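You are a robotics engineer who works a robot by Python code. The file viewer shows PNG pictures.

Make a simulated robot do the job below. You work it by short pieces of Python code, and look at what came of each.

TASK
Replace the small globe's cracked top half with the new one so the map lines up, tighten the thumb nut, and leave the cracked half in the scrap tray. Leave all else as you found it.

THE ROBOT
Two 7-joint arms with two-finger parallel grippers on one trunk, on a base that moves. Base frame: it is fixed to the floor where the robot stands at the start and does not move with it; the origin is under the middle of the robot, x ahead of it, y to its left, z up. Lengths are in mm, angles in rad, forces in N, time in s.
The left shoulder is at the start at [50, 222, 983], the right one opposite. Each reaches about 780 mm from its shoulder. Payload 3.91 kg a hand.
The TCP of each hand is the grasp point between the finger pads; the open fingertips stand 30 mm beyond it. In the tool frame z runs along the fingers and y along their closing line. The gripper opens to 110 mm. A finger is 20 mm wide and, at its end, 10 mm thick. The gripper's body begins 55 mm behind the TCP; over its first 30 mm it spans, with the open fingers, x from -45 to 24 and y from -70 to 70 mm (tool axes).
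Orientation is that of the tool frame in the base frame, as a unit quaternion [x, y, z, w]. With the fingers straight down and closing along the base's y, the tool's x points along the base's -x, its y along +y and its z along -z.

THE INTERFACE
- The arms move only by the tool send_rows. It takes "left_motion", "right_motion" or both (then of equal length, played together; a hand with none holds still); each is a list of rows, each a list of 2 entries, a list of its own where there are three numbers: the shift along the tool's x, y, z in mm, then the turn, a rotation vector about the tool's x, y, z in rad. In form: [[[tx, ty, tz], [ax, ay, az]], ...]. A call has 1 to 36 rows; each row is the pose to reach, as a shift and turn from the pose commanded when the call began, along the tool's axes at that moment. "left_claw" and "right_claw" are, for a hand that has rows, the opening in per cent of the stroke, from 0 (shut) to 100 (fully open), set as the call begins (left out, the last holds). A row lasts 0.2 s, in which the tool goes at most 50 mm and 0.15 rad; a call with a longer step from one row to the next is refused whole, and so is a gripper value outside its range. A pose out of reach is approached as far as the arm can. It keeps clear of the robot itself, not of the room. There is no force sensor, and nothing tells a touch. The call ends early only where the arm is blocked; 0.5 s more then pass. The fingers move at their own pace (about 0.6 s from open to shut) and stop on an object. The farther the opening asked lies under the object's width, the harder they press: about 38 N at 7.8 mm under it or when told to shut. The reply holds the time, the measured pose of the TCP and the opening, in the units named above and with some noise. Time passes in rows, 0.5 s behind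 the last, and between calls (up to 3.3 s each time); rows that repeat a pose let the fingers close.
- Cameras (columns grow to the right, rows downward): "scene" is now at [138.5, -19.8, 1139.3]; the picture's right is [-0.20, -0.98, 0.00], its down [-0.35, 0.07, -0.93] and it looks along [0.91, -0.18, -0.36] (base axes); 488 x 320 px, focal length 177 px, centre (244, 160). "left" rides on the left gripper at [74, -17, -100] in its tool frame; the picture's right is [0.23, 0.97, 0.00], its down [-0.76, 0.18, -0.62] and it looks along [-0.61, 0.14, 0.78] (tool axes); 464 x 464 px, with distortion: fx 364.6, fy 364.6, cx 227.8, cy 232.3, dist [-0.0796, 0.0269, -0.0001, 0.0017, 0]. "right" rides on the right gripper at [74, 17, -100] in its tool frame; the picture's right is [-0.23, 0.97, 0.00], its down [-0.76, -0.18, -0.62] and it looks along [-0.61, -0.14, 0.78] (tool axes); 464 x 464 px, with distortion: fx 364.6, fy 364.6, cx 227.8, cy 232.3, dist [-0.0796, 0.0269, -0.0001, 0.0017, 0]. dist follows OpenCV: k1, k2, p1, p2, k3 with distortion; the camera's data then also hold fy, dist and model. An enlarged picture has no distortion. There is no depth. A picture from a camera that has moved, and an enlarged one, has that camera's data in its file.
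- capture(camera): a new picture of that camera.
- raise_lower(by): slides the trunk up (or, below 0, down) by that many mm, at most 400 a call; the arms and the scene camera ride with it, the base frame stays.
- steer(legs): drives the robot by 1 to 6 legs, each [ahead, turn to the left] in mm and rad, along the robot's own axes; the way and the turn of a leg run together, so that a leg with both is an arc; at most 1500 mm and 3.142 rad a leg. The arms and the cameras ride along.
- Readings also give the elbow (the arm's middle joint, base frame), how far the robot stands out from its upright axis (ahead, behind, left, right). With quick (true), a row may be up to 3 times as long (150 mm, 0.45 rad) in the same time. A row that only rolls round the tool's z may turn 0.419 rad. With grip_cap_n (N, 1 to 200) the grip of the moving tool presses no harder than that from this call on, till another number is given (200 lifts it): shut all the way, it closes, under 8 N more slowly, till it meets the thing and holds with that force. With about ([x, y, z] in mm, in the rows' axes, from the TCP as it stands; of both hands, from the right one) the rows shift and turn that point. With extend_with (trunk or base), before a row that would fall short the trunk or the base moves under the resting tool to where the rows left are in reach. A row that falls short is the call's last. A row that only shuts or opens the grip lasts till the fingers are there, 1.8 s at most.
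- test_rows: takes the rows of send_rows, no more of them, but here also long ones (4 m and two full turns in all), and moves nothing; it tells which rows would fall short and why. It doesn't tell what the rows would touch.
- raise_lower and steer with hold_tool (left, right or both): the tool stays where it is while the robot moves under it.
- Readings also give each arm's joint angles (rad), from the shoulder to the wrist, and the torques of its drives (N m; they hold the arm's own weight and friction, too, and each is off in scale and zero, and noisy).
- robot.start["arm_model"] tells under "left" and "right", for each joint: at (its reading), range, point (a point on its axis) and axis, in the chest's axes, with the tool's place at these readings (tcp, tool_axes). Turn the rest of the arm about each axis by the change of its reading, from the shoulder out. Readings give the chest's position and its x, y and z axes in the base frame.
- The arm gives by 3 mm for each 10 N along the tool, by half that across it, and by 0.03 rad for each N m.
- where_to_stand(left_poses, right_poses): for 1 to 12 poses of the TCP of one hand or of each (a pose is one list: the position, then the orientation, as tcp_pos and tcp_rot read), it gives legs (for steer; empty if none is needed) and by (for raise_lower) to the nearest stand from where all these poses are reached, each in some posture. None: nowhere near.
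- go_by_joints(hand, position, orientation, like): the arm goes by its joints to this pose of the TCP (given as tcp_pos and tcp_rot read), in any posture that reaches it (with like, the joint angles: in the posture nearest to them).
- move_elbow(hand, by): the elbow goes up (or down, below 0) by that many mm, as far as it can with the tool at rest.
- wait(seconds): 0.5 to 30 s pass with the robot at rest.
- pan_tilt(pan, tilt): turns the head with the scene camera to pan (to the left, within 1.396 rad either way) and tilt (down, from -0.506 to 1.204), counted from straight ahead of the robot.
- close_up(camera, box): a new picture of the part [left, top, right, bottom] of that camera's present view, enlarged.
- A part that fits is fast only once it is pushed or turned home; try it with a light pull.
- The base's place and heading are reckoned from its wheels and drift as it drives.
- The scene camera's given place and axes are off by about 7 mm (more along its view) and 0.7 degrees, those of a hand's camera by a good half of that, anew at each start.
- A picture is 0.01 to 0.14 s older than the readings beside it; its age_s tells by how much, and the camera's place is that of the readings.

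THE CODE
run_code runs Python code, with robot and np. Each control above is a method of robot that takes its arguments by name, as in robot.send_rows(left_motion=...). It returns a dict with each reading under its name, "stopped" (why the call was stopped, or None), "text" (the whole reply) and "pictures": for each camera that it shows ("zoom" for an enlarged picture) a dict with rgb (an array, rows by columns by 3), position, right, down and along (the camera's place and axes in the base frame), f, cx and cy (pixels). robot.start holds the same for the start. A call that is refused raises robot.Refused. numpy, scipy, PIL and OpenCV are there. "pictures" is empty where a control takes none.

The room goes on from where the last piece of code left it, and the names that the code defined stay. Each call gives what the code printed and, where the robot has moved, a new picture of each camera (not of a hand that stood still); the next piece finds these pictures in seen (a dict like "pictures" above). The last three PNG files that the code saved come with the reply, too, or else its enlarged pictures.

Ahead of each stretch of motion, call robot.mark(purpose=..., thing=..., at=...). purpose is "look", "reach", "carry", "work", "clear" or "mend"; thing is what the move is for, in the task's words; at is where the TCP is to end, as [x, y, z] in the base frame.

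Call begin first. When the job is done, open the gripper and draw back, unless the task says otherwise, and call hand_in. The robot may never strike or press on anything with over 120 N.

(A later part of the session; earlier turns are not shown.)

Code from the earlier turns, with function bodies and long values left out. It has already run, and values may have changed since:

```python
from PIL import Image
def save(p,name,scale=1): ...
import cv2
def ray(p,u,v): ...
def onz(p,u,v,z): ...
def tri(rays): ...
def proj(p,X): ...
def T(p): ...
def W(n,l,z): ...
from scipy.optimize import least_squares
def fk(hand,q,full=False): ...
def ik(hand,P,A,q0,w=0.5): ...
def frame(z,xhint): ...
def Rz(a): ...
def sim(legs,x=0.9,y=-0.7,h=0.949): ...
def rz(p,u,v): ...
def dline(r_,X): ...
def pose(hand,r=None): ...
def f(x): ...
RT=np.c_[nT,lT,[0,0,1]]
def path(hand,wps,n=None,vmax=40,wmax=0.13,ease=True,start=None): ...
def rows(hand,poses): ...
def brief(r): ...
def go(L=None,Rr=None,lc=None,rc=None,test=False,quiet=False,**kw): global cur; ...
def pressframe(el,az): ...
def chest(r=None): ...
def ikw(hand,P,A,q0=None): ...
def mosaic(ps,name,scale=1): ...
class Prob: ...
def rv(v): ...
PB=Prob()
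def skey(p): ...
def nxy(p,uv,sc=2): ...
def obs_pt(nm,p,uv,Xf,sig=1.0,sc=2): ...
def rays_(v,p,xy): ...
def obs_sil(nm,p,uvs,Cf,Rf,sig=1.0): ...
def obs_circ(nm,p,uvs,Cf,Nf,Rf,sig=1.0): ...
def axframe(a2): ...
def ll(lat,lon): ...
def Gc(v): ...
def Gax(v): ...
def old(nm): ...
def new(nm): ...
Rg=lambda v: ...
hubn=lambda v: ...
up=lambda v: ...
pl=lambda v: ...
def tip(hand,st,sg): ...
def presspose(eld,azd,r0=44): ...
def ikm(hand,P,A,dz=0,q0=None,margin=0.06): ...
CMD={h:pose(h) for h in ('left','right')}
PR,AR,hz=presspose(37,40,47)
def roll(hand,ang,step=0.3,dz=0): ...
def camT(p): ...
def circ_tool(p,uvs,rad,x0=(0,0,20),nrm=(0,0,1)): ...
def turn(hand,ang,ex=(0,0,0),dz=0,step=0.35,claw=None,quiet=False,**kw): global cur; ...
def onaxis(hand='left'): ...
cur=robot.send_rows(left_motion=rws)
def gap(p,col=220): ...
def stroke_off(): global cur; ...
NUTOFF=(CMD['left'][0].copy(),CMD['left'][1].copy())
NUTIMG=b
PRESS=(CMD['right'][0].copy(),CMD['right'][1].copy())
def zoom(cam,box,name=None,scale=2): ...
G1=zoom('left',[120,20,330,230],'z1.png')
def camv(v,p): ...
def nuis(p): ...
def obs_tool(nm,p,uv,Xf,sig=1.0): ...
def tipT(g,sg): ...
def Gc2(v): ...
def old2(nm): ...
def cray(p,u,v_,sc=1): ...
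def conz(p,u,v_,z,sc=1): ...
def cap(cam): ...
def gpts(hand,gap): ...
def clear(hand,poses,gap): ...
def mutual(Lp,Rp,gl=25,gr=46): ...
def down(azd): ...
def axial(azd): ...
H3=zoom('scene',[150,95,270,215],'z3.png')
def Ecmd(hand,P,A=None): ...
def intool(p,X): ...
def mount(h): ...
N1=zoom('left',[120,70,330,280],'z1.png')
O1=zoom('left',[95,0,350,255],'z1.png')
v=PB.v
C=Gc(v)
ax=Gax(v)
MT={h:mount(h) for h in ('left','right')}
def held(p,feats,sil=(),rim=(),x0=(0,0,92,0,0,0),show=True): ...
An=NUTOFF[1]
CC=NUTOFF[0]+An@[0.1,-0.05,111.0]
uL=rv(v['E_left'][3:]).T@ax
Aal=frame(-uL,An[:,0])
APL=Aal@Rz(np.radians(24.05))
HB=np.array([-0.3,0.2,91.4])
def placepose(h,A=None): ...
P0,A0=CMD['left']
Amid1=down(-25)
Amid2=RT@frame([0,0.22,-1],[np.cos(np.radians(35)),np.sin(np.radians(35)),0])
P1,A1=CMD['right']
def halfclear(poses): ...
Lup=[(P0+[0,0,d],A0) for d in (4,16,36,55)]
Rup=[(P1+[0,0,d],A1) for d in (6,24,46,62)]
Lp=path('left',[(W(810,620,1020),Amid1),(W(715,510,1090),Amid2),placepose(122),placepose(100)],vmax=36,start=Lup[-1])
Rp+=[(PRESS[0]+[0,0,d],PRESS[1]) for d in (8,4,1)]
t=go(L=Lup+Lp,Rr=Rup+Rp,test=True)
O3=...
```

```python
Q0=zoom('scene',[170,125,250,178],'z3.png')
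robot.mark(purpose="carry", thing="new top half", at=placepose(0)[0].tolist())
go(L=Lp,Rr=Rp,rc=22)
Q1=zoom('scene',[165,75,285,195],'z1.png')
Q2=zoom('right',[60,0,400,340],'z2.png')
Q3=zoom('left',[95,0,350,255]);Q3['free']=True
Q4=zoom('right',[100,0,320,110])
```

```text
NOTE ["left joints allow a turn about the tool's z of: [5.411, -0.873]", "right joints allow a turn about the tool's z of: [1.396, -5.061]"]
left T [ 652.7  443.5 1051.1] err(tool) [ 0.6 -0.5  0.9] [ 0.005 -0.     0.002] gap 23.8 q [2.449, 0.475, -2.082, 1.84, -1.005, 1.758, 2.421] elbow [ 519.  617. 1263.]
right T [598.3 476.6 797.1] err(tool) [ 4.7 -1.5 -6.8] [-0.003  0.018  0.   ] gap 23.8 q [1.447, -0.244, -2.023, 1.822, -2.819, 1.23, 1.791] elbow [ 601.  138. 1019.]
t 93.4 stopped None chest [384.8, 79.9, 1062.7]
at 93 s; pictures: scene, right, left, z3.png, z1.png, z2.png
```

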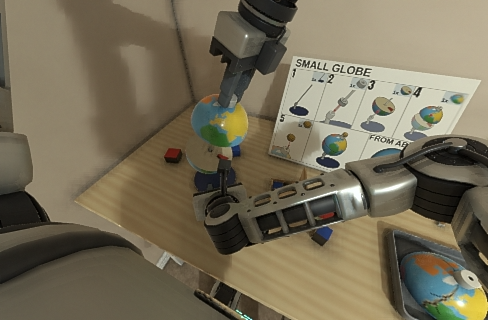

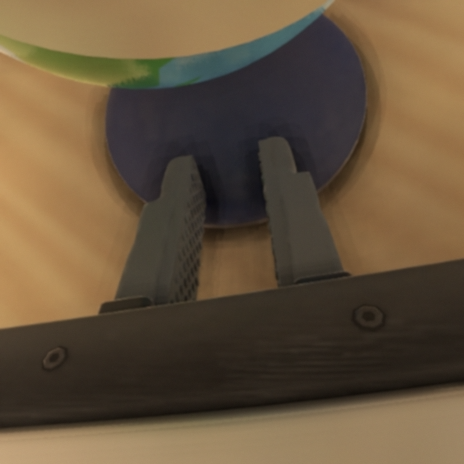

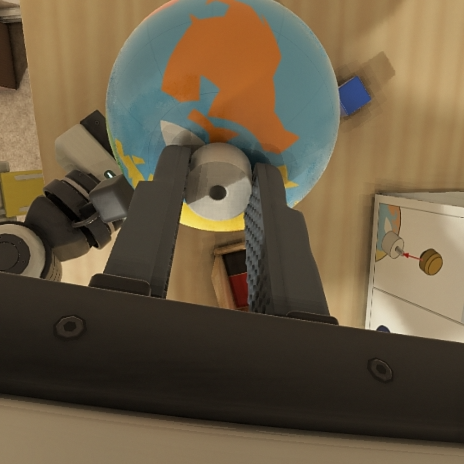

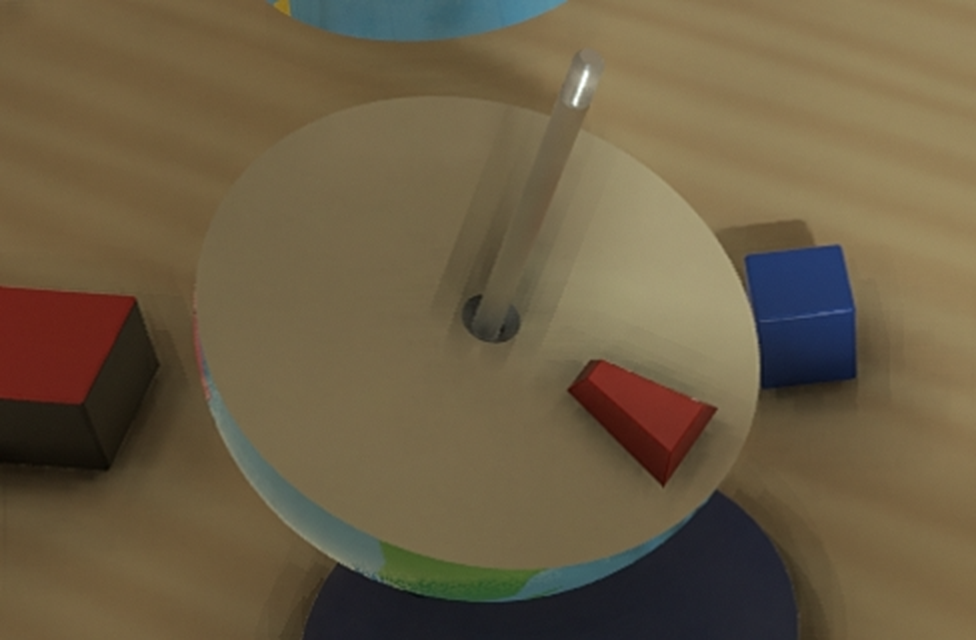

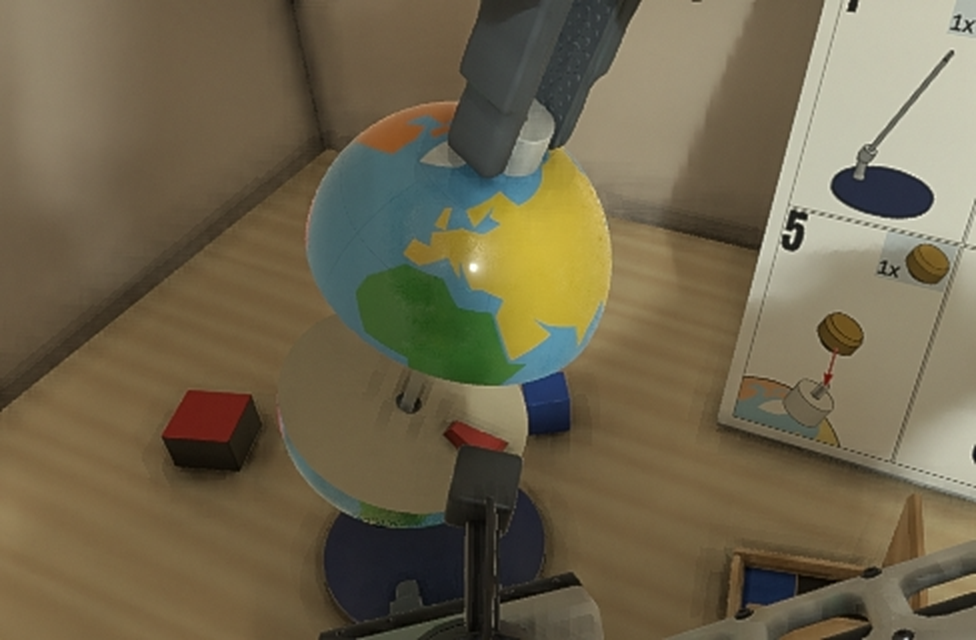

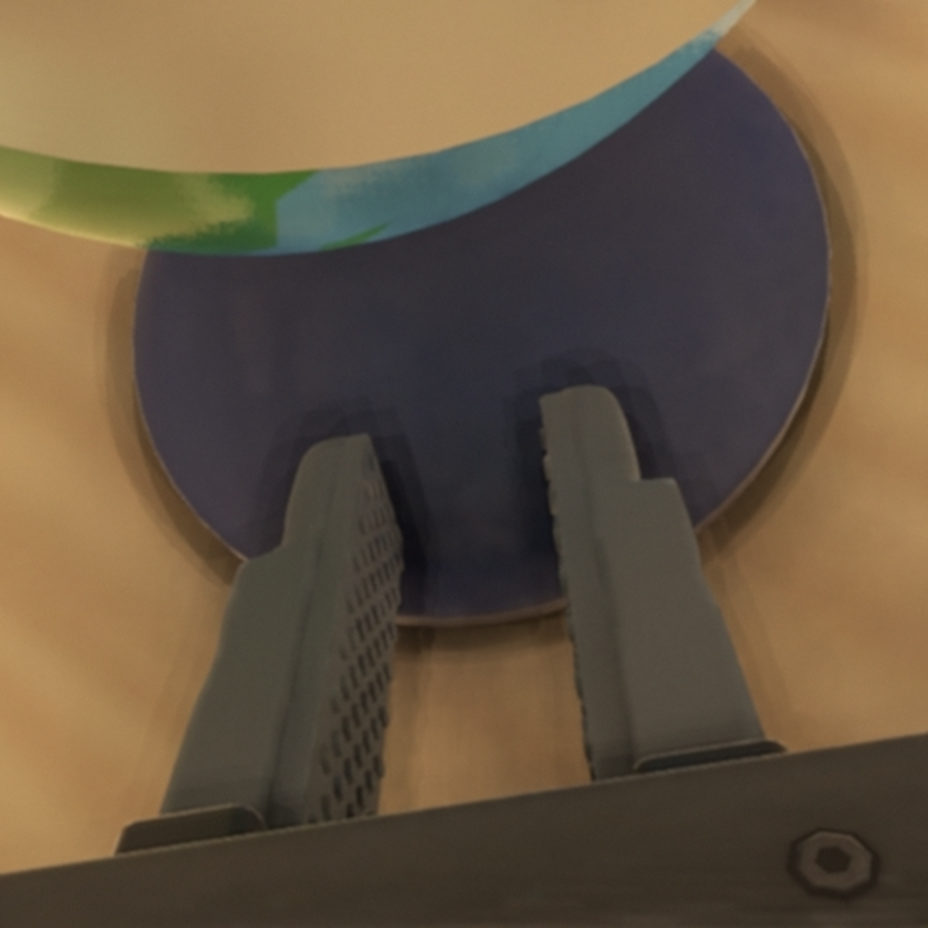

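```python
def shift(pa,pb,box,search=10):
    x0,y0,x1,y1=[int(b/2) for b in box]
    a=cv2.GaussianBlur(pa['rgb'].astype(np.float32),(0,0),0.8);b=cv2.GaussianBlur(pb['rgb'].astype(np.float32),(0,0),0.8)
    t=a[y0:y1,x0:x1];X0=max(0,x0-search);Y0=max(0,y0-search);s=b[Y0:y1+search,X0:x1+search]
    m=cv2.matchTemplate(s,t,cv2.TM_CCOEFF_NORMED);j,i=np.unravel_index(m.argmax(),m.shape)
    def sub(a,b,c): return 0.5*(a-c)/(a-2*b+c)
    di=sub(*m[j,i-1:i+2]) if 0<i<m.shape[1]-1 else 0;dj=sub(*m[j-1:j+2,i]) if 0<j<m.shape[0]-1 else 0
    return np.array([i+di+X0-x0,j+dj+Y0-y0]).round(2),round(float(m.max()),3)
Q5=zoom('scene',[150,95,270,215],'z1.png')
print('f',Q5['f'])
print('red block',shift(H3,Q5,(232,272,345,368)),'plate left',shift(H3,Q5,(392,420,445,510)),'plate right',shift(H3,Q5,(595,385,635,470)),'box',shift(H3,Q5,(795,435,850,500)))
print('held half',shift(O3,Q3,(230,250,560,470)),shift(O3,Q3,(400,660,500,750)),shift(O3,Q3,(330,30,480,110)))
Q6=zoom('scene',[180,88,260,168],'z2.png')
vv={k:x for k,x in PB.v.items() if not k.startswith('n_')}
def cproj(p,X):
    o,Rc=camv(vv,p);Y=(np.atleast_2d(X)-o)@Rc;return (np.c_[Y[:,0]/Y[:,2]*p['f']+p['cx'],Y[:,1]/Y[:,2]*p['f']+p['cy']]+0.25)*2
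im=np.array(Image.open('z2.png').convert('RGB'))
Fm=axframe(v['ax'])
for h in (0,100):
    pts=cproj(Q6,[C+h*ax+60.2*Fm@[np.cos(a),np.sin(a),0] for a in np.linspace(0,2*np.pi,40)])
    for q in pts: cv2.circle(im,tuple(np.round(q).astype(int).tolist()),1,(255,0,255),-1)
for q in cproj(Q6,[C+h*ax for h in range(0,175,10)]): cv2.circle(im,tuple(np.round(q).astype(int).tolist()),1,(255,0,0),-1)
for nm in ('arabia','india','levant','green','italy'):
    q=cproj(Q6,old2(nm)(v)-RT@v['dC']+100*ax)[0];cv2.circle(im,tuple(np.round(q).astype(int).tolist()),2,(255,0,0),-1)
Image.fromarray(im).save('z2.png')
```

```text
f 471.6
red block (array([0.59, 0.72]), 0.994) plate left (array([1.04, 1.19]), 0.987) plate right (array([0.8 , 0.47]), 0.977) box (array([-0.41,  0.43]), 0.966)
held half (array([-0.18, -0.13]), 0.889) (array([-0.45, -0.33]), 0.698) (array([-0.42, -0.07]), 0.986)
at 93 s; pictures: z1.png, z2.png
```

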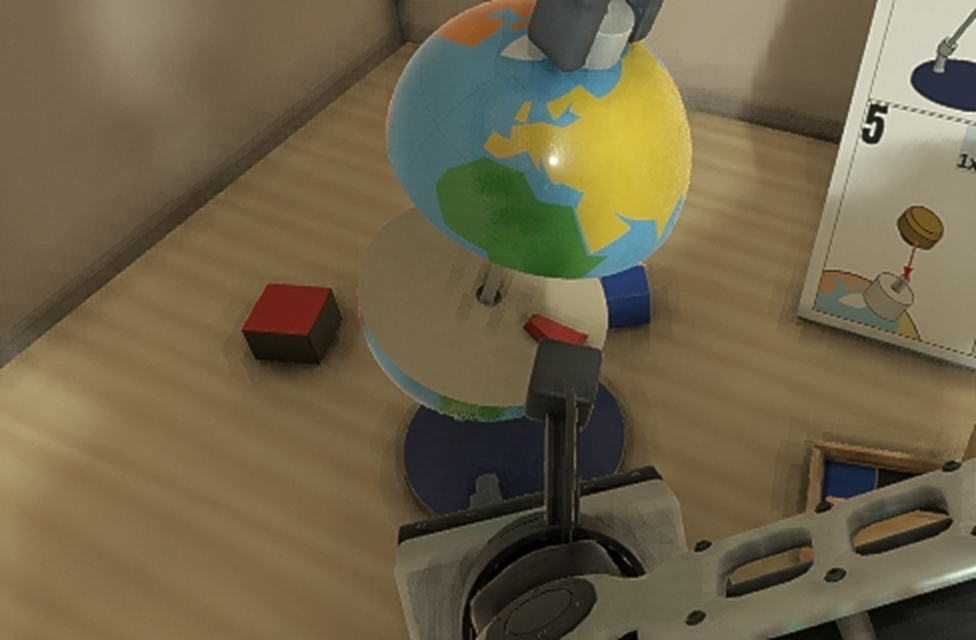

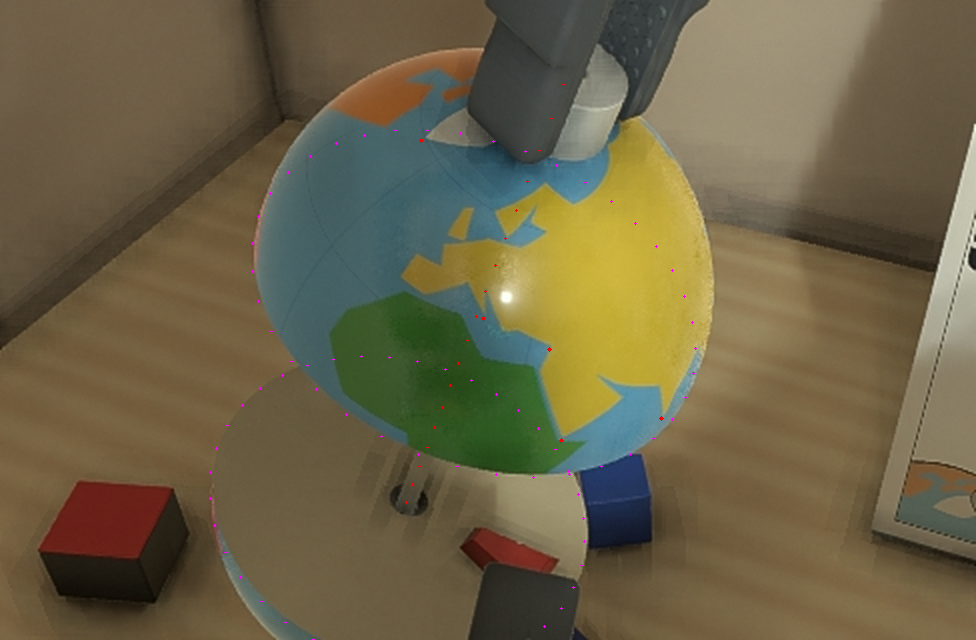

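```python
robot.mark(purpose="carry", thing="new top half", at=placepose(0)[0].tolist())
tq0=cur['left_joint torques']
go(L=[placepose(h) for h in (95,90,86,82,78)])
print(tq0,cur['left_joint torques'])
R1=zoom('left',[95,0,350,255],'z1.png')
R2=zoom('scene',[180,88,260,168],'z2.png')
print('held half',shift(Q3,R1,(230,250,560,470)),shift(Q3,R1,(400,660,500,750)),shift(Q3,R1,(330,30,480,110)))
R3=zoom('right',[60,0,400,340]);print('lower half',shift(Q2,R3,(200,150,420,270)))
```

```text
NOTE ["left joints allow a turn about the tool's z of: [5.585, -0.698]"]
left T [ 652.4  451.2 1030.3] err(tool) [-0.7 -0.3  1.1] [ 0.005 -0.     0.002] gap 23.8 q [2.423, 0.504, -2.108, 1.892, -1.045, 1.716, 2.44] elbow [ 520.  627. 1258.]
right T [598.3 476.6 797.1] err(tool) [ 4.7 -1.5 -6.8] [-0.003  0.018  0.   ] gap 23.8 q [1.447, -0.244, -2.023, 1.822, -2.819, 1.23, 1.791] elbow [ 601.  138. 1019.]
t 94.8 stopped None chest [384.8, 79.9, 1062.8]
[8.89, -0.62, 3.15, -3.15, -0.24, 0.4, -0.07] [9.34, -1.48, 3.4, -3.38, -0.21, 0.48, -0.06]
held half (array([-0.05,  0.05]), 0.997) (array([-0.  ,  0.02]), 1.0) (array([-0.12,  0.01]), 0.999)
lower half (array([ 0.07, -0.01]), 0.999)
at 95 s; pictures: scene, left, z1.png, z2.png
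```

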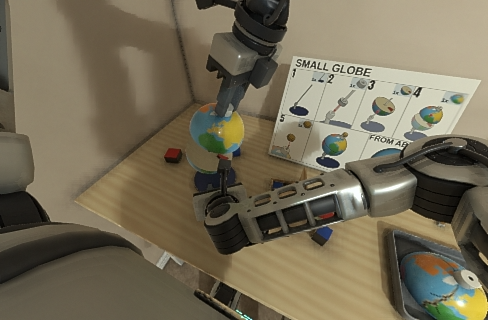

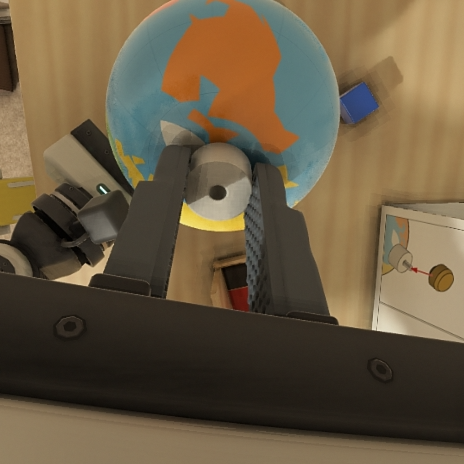

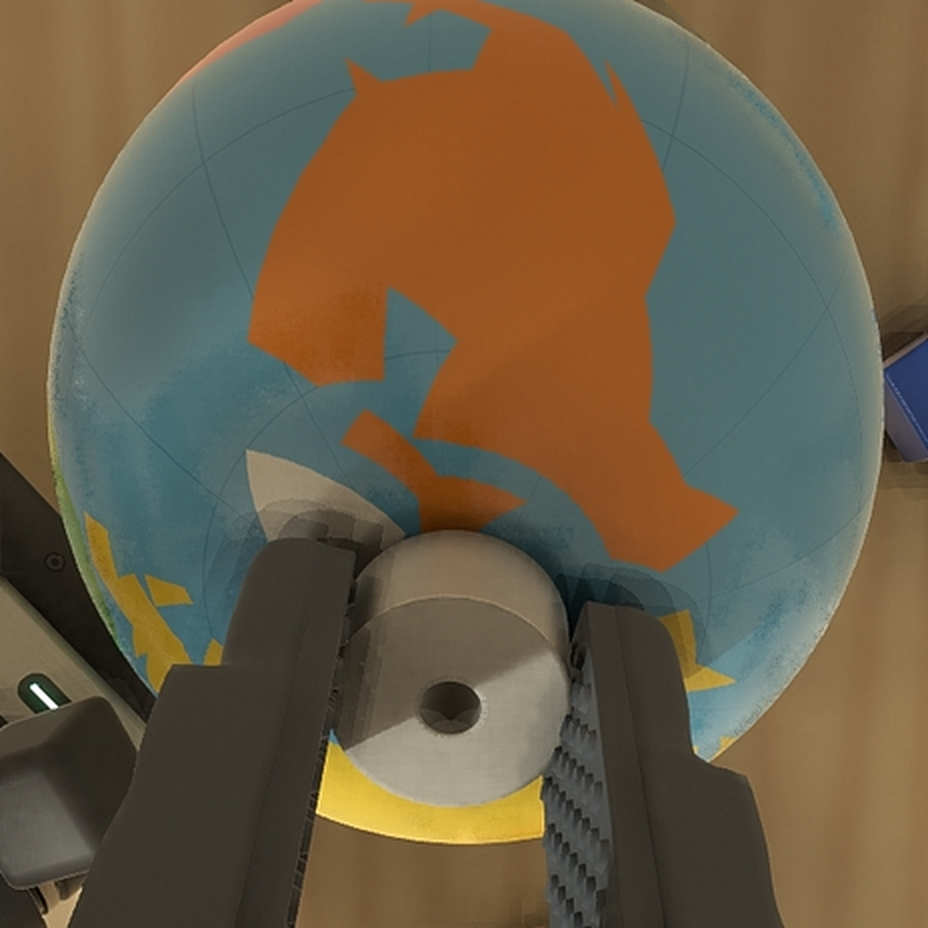

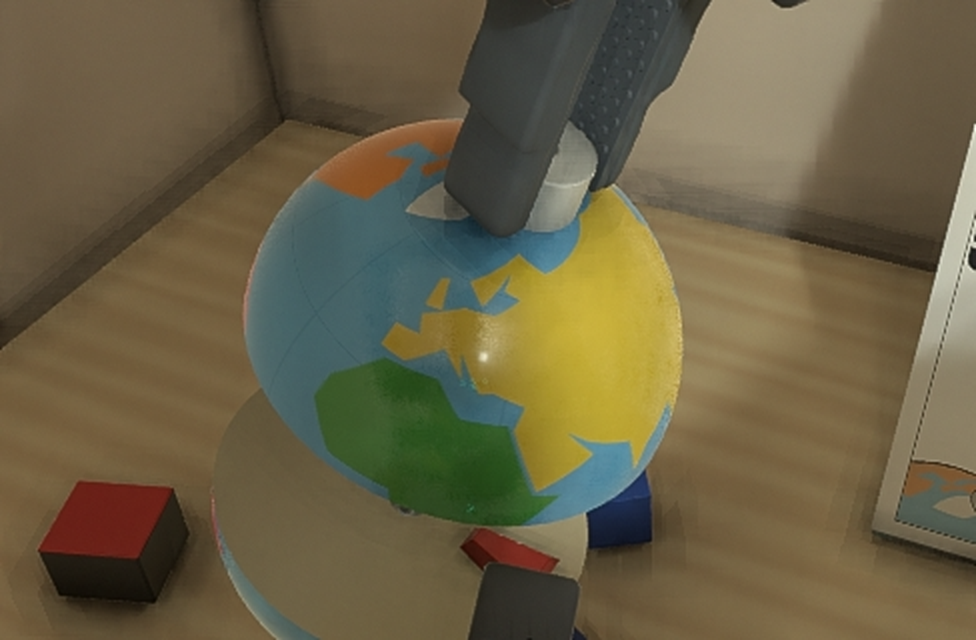

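```python
go(L=[placepose(h) for h in (70,56,41,27,16,10)])
print(cur['left_joint torques'])
R4=zoom('left',[95,0,350,255],'z1.png')
R5=zoom('right',[60,0,400,340],'z2.png')
R6=zoom('scene',[172,122,252,186],'z3.png')
print('held half',shift(Q3,R4,(230,250,560,470)),shift(Q3,R4,(330,30,480,110)))
print('lower half',shift(Q2,R5,(200,185,420,270)))
```

```text
NOTE ["left joints allow a turn about the tool's z of: [5.585, -0.698]"]
left T [652.5 479.5 967.6] err(tool) [ 0.2 -0.2  1.8] [ 0.001 -0.002  0.001] gap 23.8 q [2.354, 0.579, -2.215, 2.018, -1.183, 1.583, 2.485] elbow [ 528.  647. 1237.]
right T [598.2 476.5 797.1] err(tool) [ 4.7 -1.5 -6.9] [-0.001  0.018 -0.001] gap 23.8 q [1.445, -0.244, -2.023, 1.822, -2.819, 1.229, 1.791] elbow [ 601.  138. 1019.]
t 96.5 stopped None chest [384.8, 79.8, 1063.0]
[9.49, -1.5, 3.0, -1.64, -0.01, 0.71, 0.0]
held half (array([-0.9 ,  0.73]), 0.982) (array([-2.05,  2.1 ]), 0.997)
lower half (array([-0.54, -0.23]), 0.997)
at 96 s; pictures: scene, left, z1.png, z2.png, z3.png
```

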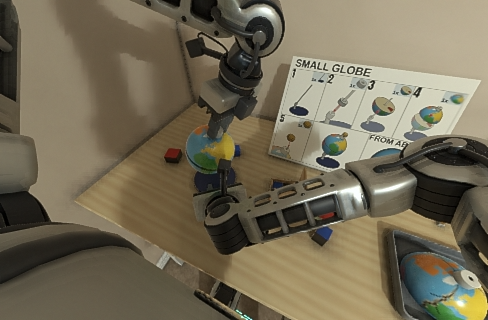

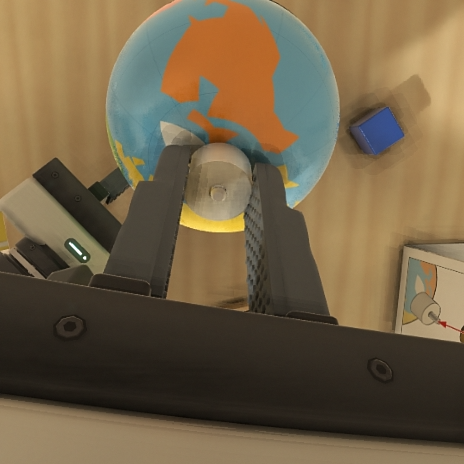

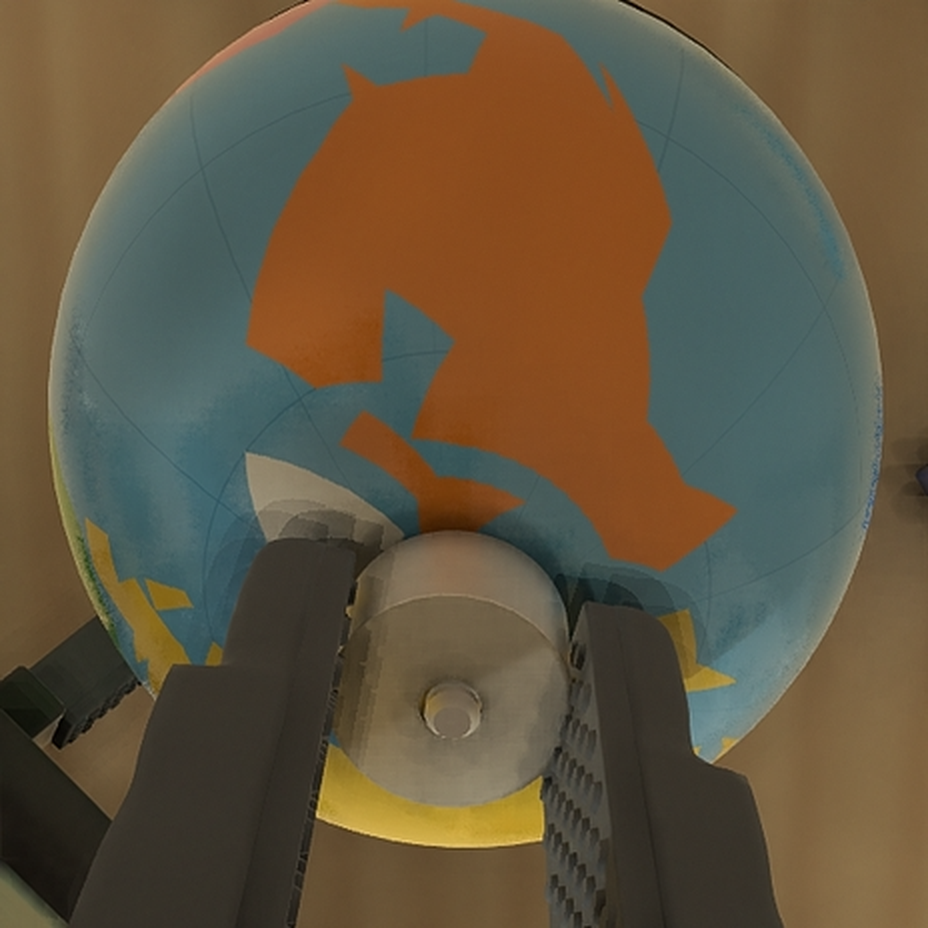

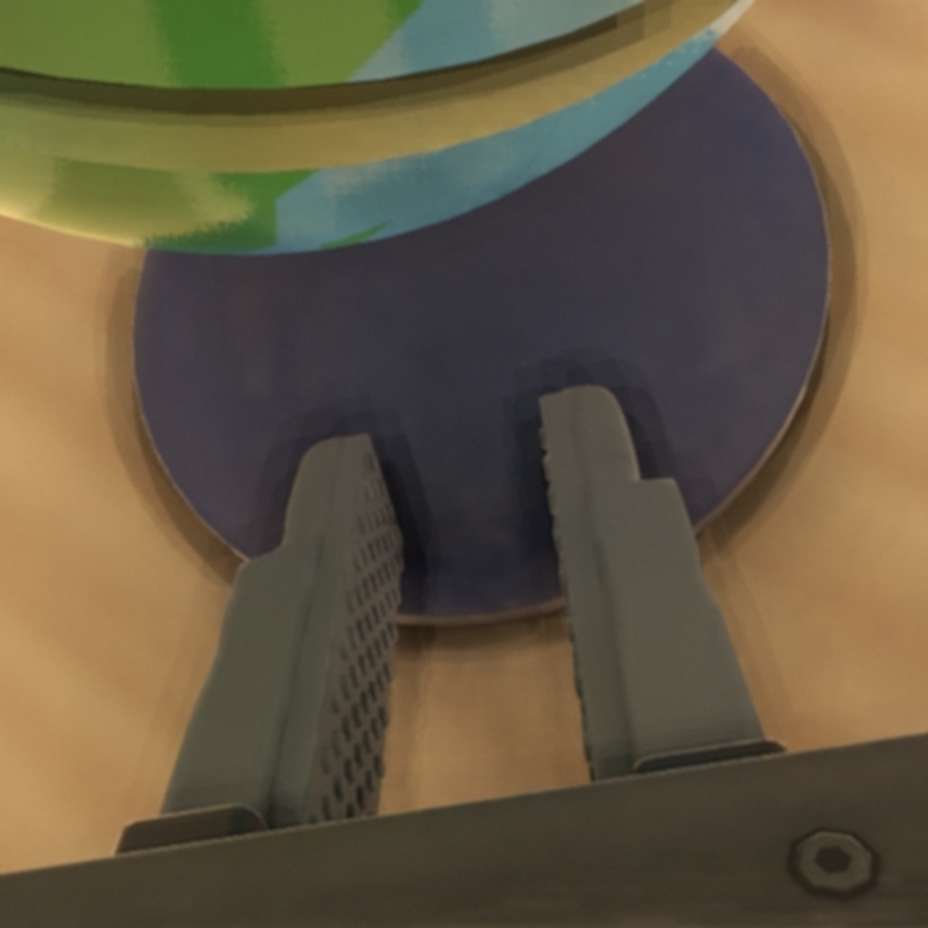

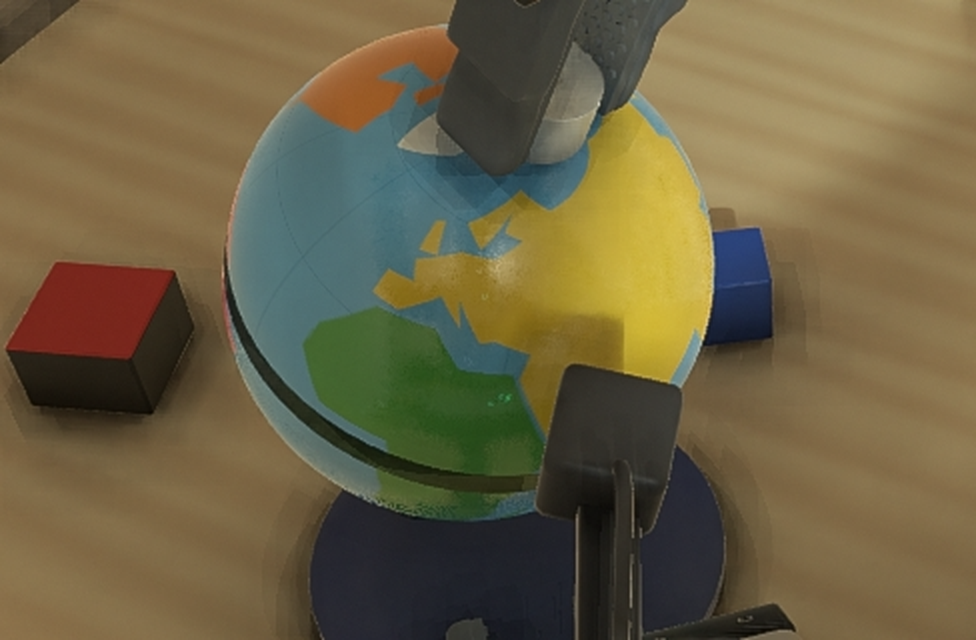

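```python
def lonof(p,uv,h):
    o,d=cray(p,uv[0],uv[1],2);c=C+h*ax;t=((c-o)@ax)/(d@ax);X=Fm.T@(o+d*t-c);return round(np.degrees(np.arctan2(X[1],X[0])),2),round(np.hypot(X[0],X[1]),2)
def lon_cyl(p,uv,r=60.2):
    o,d=cray(p,uv[0],uv[1],2);o=Fm.T@(o-C);d=Fm.T@d
    a=d[0]**2+d[1]**2;b=2*(o[0]*d[0]+o[1]*d[1]);c=o[0]**2+o[1]**2-r*r;t=(-b-np.sqrt(b*b-4*a*c))/(2*a);X=o+d*t
    return round(np.degrees(np.arctan2(X[1],X[0])),2),round(X[2],2)
print('lower',lonof(R5,(313,171),0),lon_cyl(R5,(313,171)),'upper',lonof(R5,(352,80),10),lon_cyl(R5,(352,80)))
print('scene lower',lonof(R6,(380,470),0),'upper',lonof(R6,(386,453),10))
R7=zoom('right',[130,0,230,100],'z1.png');R8=zoom('scene',[180,155,230,188],'z2.png')
```

```text
lower (np.float64(-137.83), np.float64(59.78)) (np.float64(-137.91), np.float64(0.8)) upper (np.float64(-135.86), np.float64(60.06)) (np.float64(-135.9), np.float64(10.22))
scene lower (np.float64(-168.28), np.float64(59.09)) upper (np.float64(-168.23), np.float64(60.19))
at 96 s; pictures: z1.png, z2.png
```

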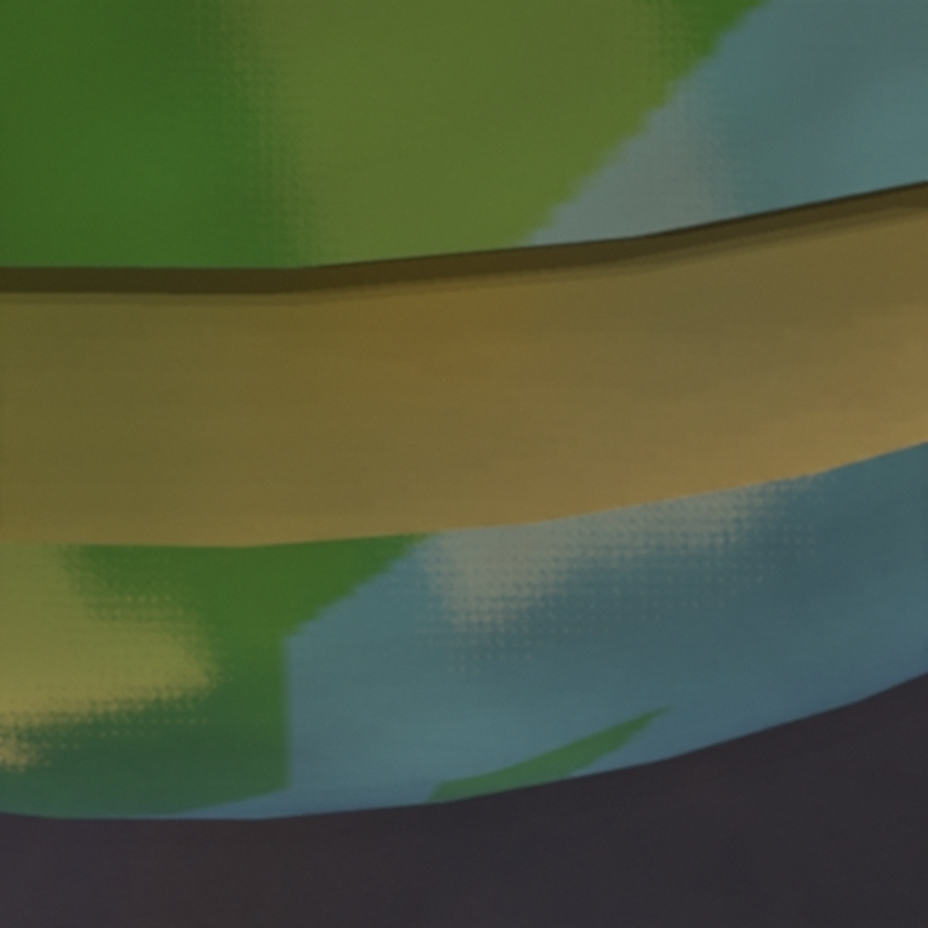

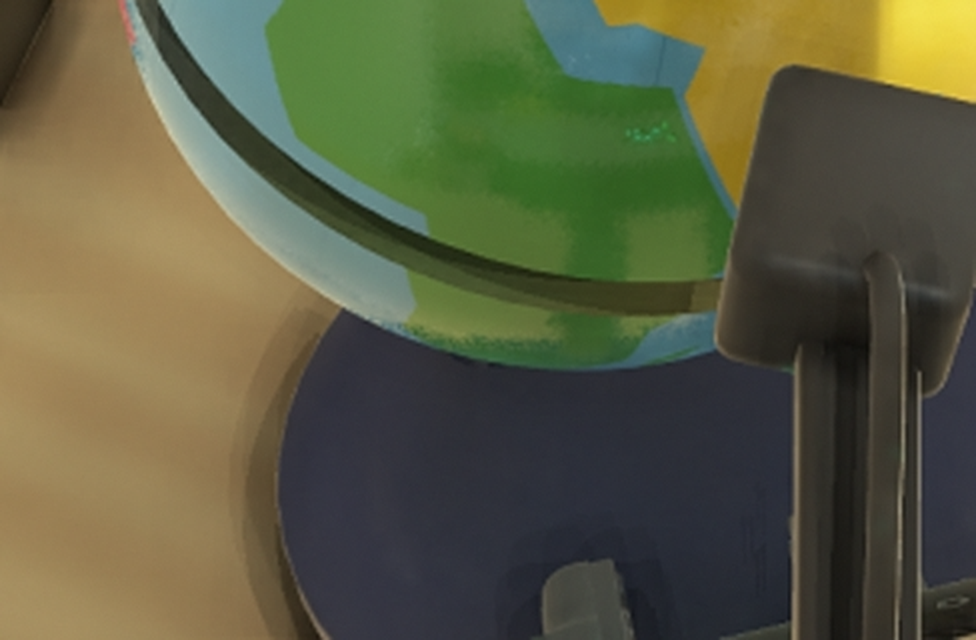

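```python
d1=[lonof(R7,a_,10)[0]-lonof(R7,b_,0)[0] for a_,b_ in [((300,268),(247,546)),((632,237),(530,522)),((530,243),(430,533))]]
d2=lonof(R8,(427,234),10)[0]-lonof(R8,(406,268),0)[0]
print(d1,d2)
corr=float(np.clip(0.6*np.mean(d1)+0.4*d2,0,2));print('corr',corr)
APL=APL@Rz(np.radians(corr))
tq0=cur['left_joint torques']
go(L=[placepose(h) for h in (8,5,2.5,0.5,-1.2)])
print(tq0,cur['left_joint torques'])
R9=zoom('left',[95,0,350,255],'z1.png')
R10=zoom('right',[60,0,400,340],'z2.png')
R11=zoom('scene',[172,122,252,186],'z3.png')
```

```text
[np.float64(1.1500000000000057), np.float64(1.1199999999999761), np.float64(1.4000000000000057)] 0.9799999999999898
corr 1.1259999999999932
NOTE ["left joints allow a turn about the tool's z of: [5.585, -0.698]"]
left T [652.  483.2 959.6] err(tool) [ 0.2 -0.7 -0.6] [-0.002 -0.003 -0.001] gap 23.9 q [2.34, 0.593, -2.224, 2.032, -1.208, 1.567, 2.471] elbow [ 527.  649. 1231.]
right T [598.2 476.4 797.1] err(tool) [ 4.6 -1.4 -7. ] [-0.001  0.018 -0.001] gap 23.8 q [1.445, -0.246, -2.023, 1.82, -2.819, 1.229, 1.791] elbow [ 601.  138. 1019.]
t 97.8 stopped None chest [384.5, 79.7, 1063.1]
[9.49, -1.5, 3.0, -1.64, -0.01, 0.71, 0.0] [7.39, -1.25, 2.1, -0.94, -0.13, 0.88, -0.01]
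at 98 s; pictures: scene, left, z1.png, z2.png, z3.png
```

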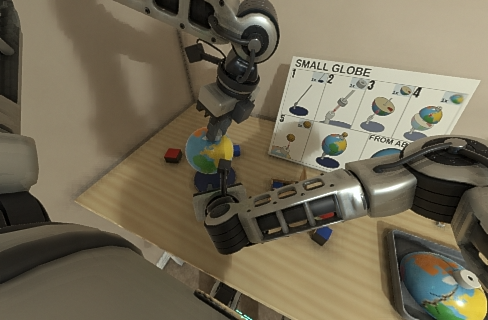

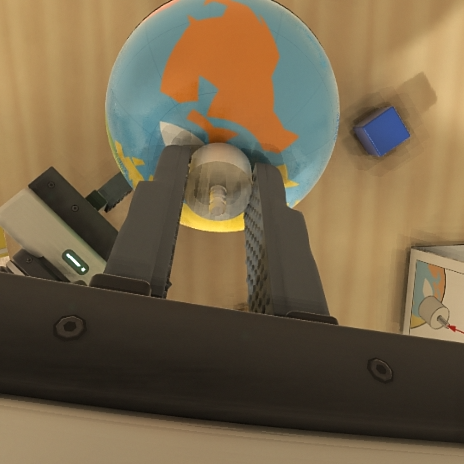

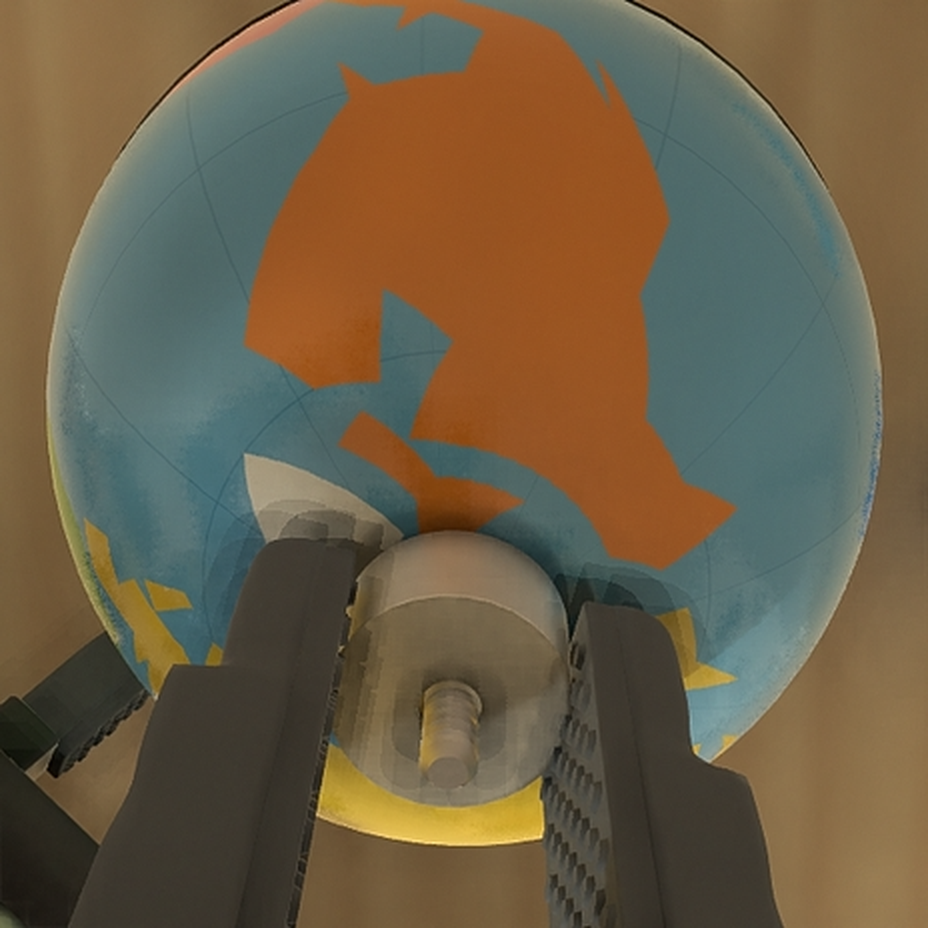

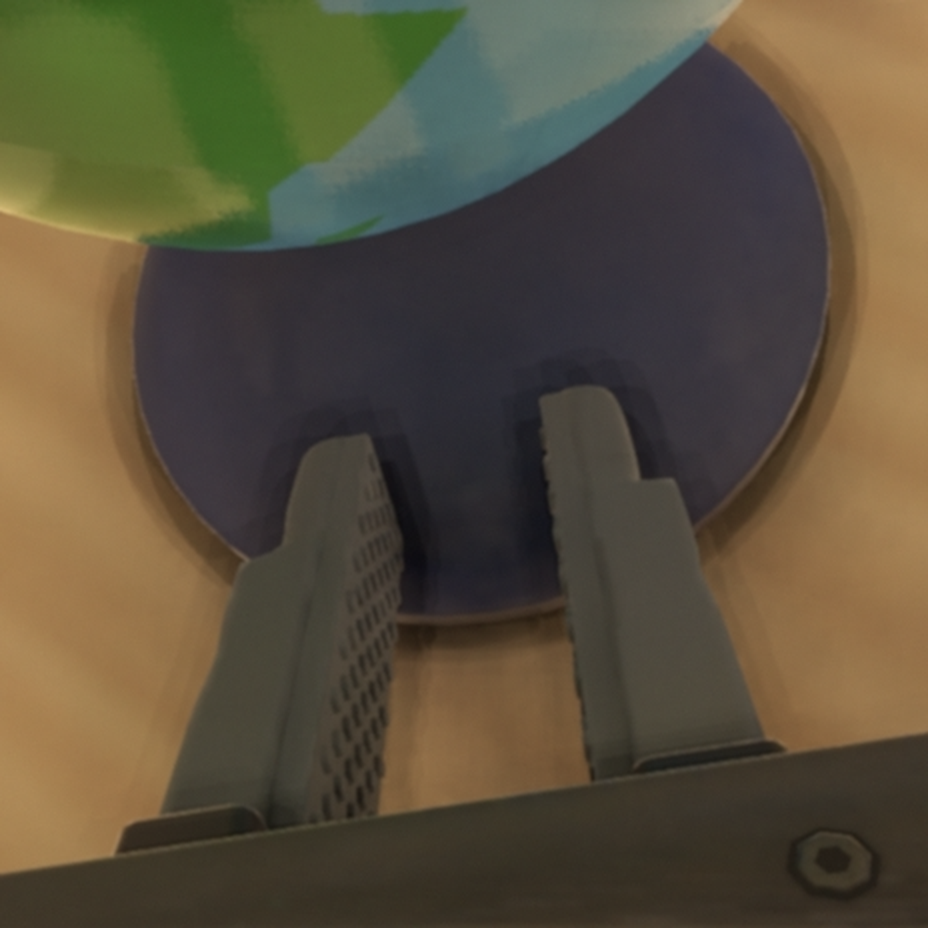

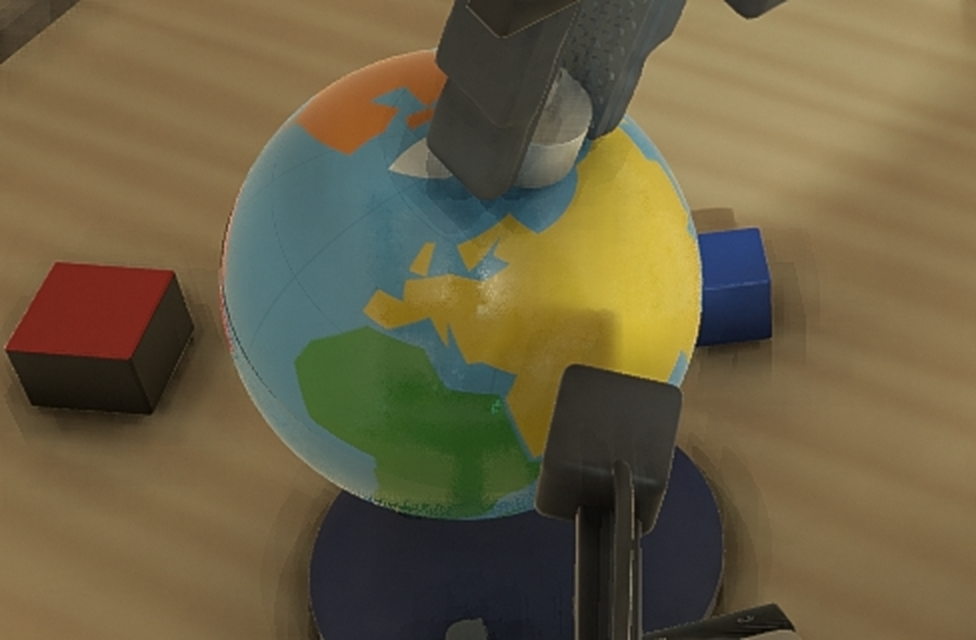

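```python
R12=zoom('right',[130,0,230,100],'z1.png');R13=zoom('scene',[178,148,228,186],'z2.png')
R14=zoom('right',[0,0,160,100],'z3.png')
```

```text
at 98 s; pictures: z1.png, z2.png, z3.png
```

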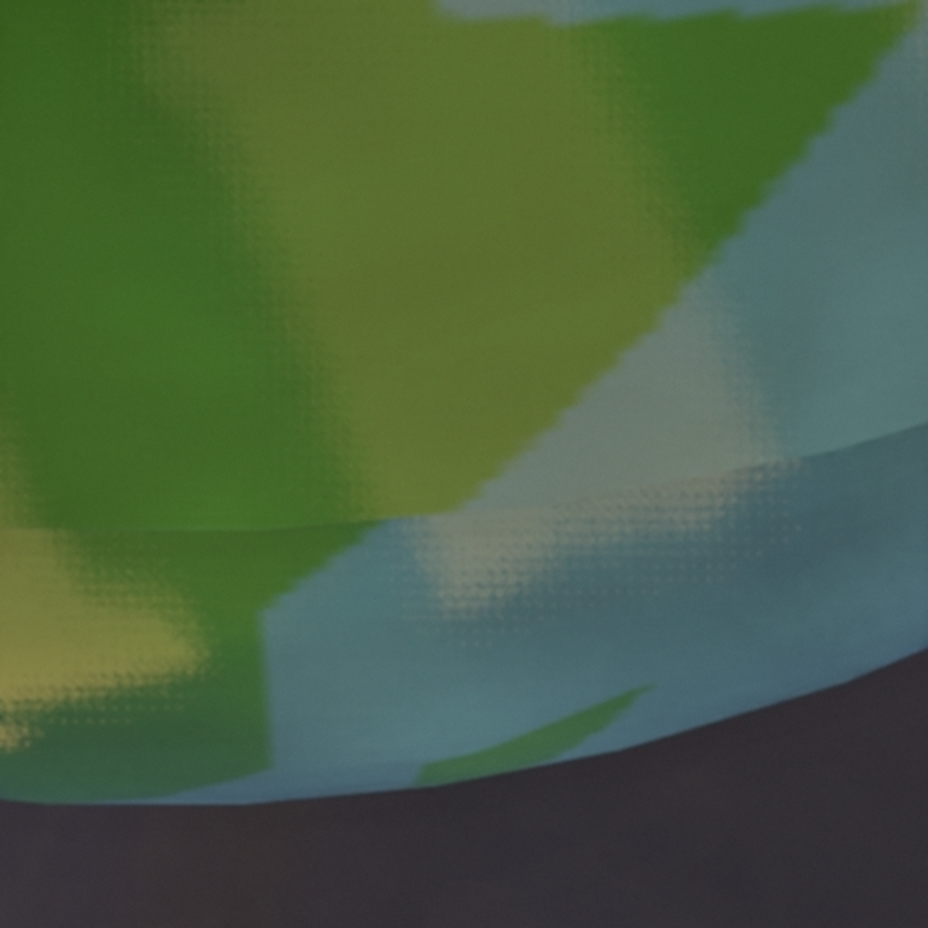

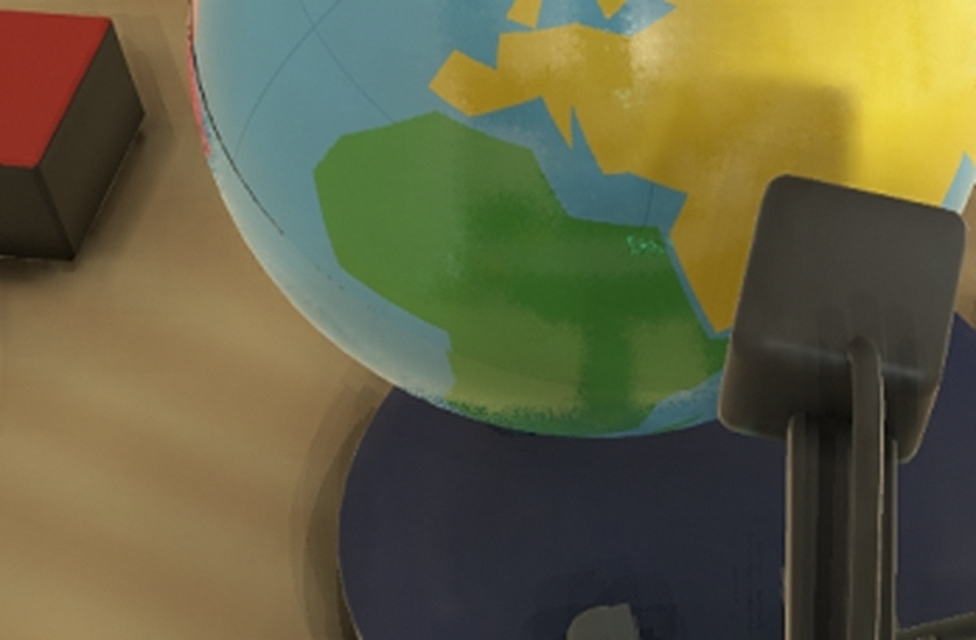

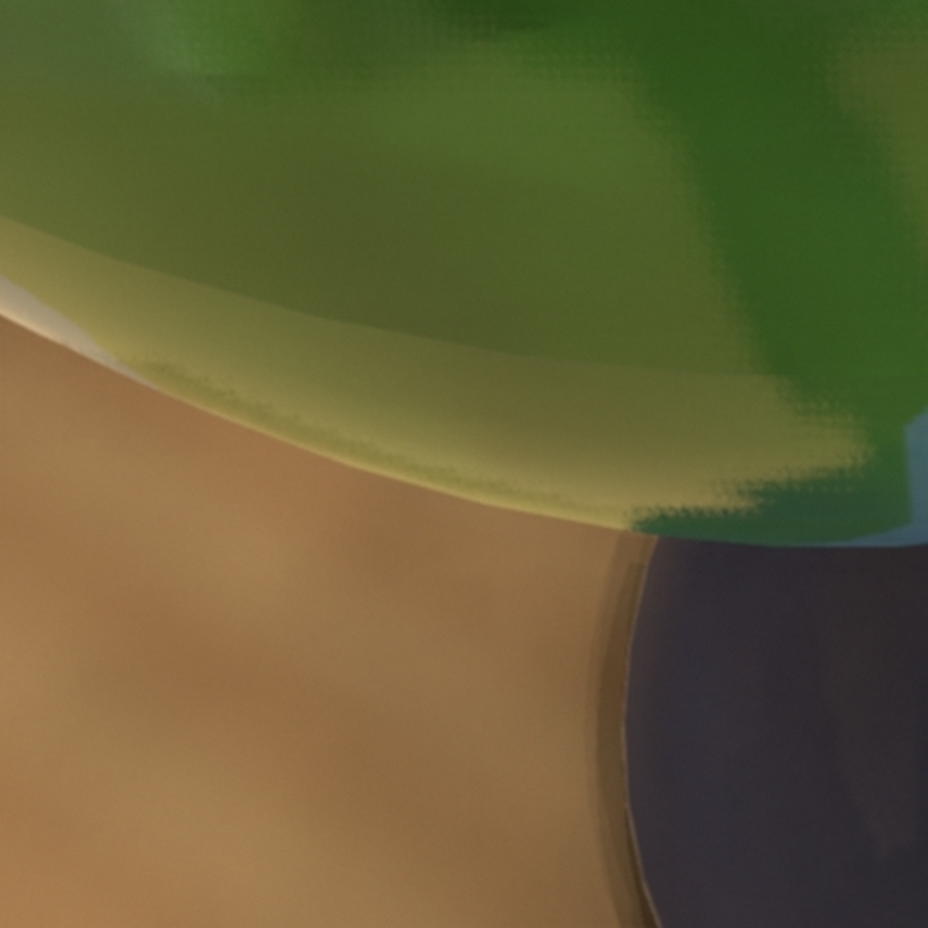

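```python
robot.mark(purpose="clear", thing="new top half", at=placepose(50)[0].tolist())
go(L=[placepose(h) for h in (-0.6,0,6,22,40,50)],lc=40)
U1=zoom('right',[130,0,230,100],'z1.png');U2=zoom('scene',[172,122,252,186],'z2.png')
U3=zoom('left',[120,20,330,230],'z3.png');U3['free']=True
U4=zoom('right',[60,0,400,340])
```

```text
NOTE ["left joints allow a turn about the tool's z of: [5.585, -0.698]"]
left T [ 653.2  463.2 1003.5] err(tool) [-0.1  0.5  2.4] [-0.006  0.     0.002] gap 43.6 q [2.395, 0.541, -2.147, 1.955, -1.107, 1.658, 2.442] elbow [ 524.  639. 1247.]
right T [598.1 476.7 797.1] err(tool) [ 4.7 -1.7 -6.9] [0.001 0.018 0.   ] gap 23.7 q [1.445, -0.246, -2.023, 1.822, -2.819, 1.229, 1.791] elbow [ 601.  138. 1019.]
t 100.2 stopped None chest [384.8, 80.0, 1063.0]
at 100 s; pictures: scene, left, z1.png, z2.png, z3.png
```

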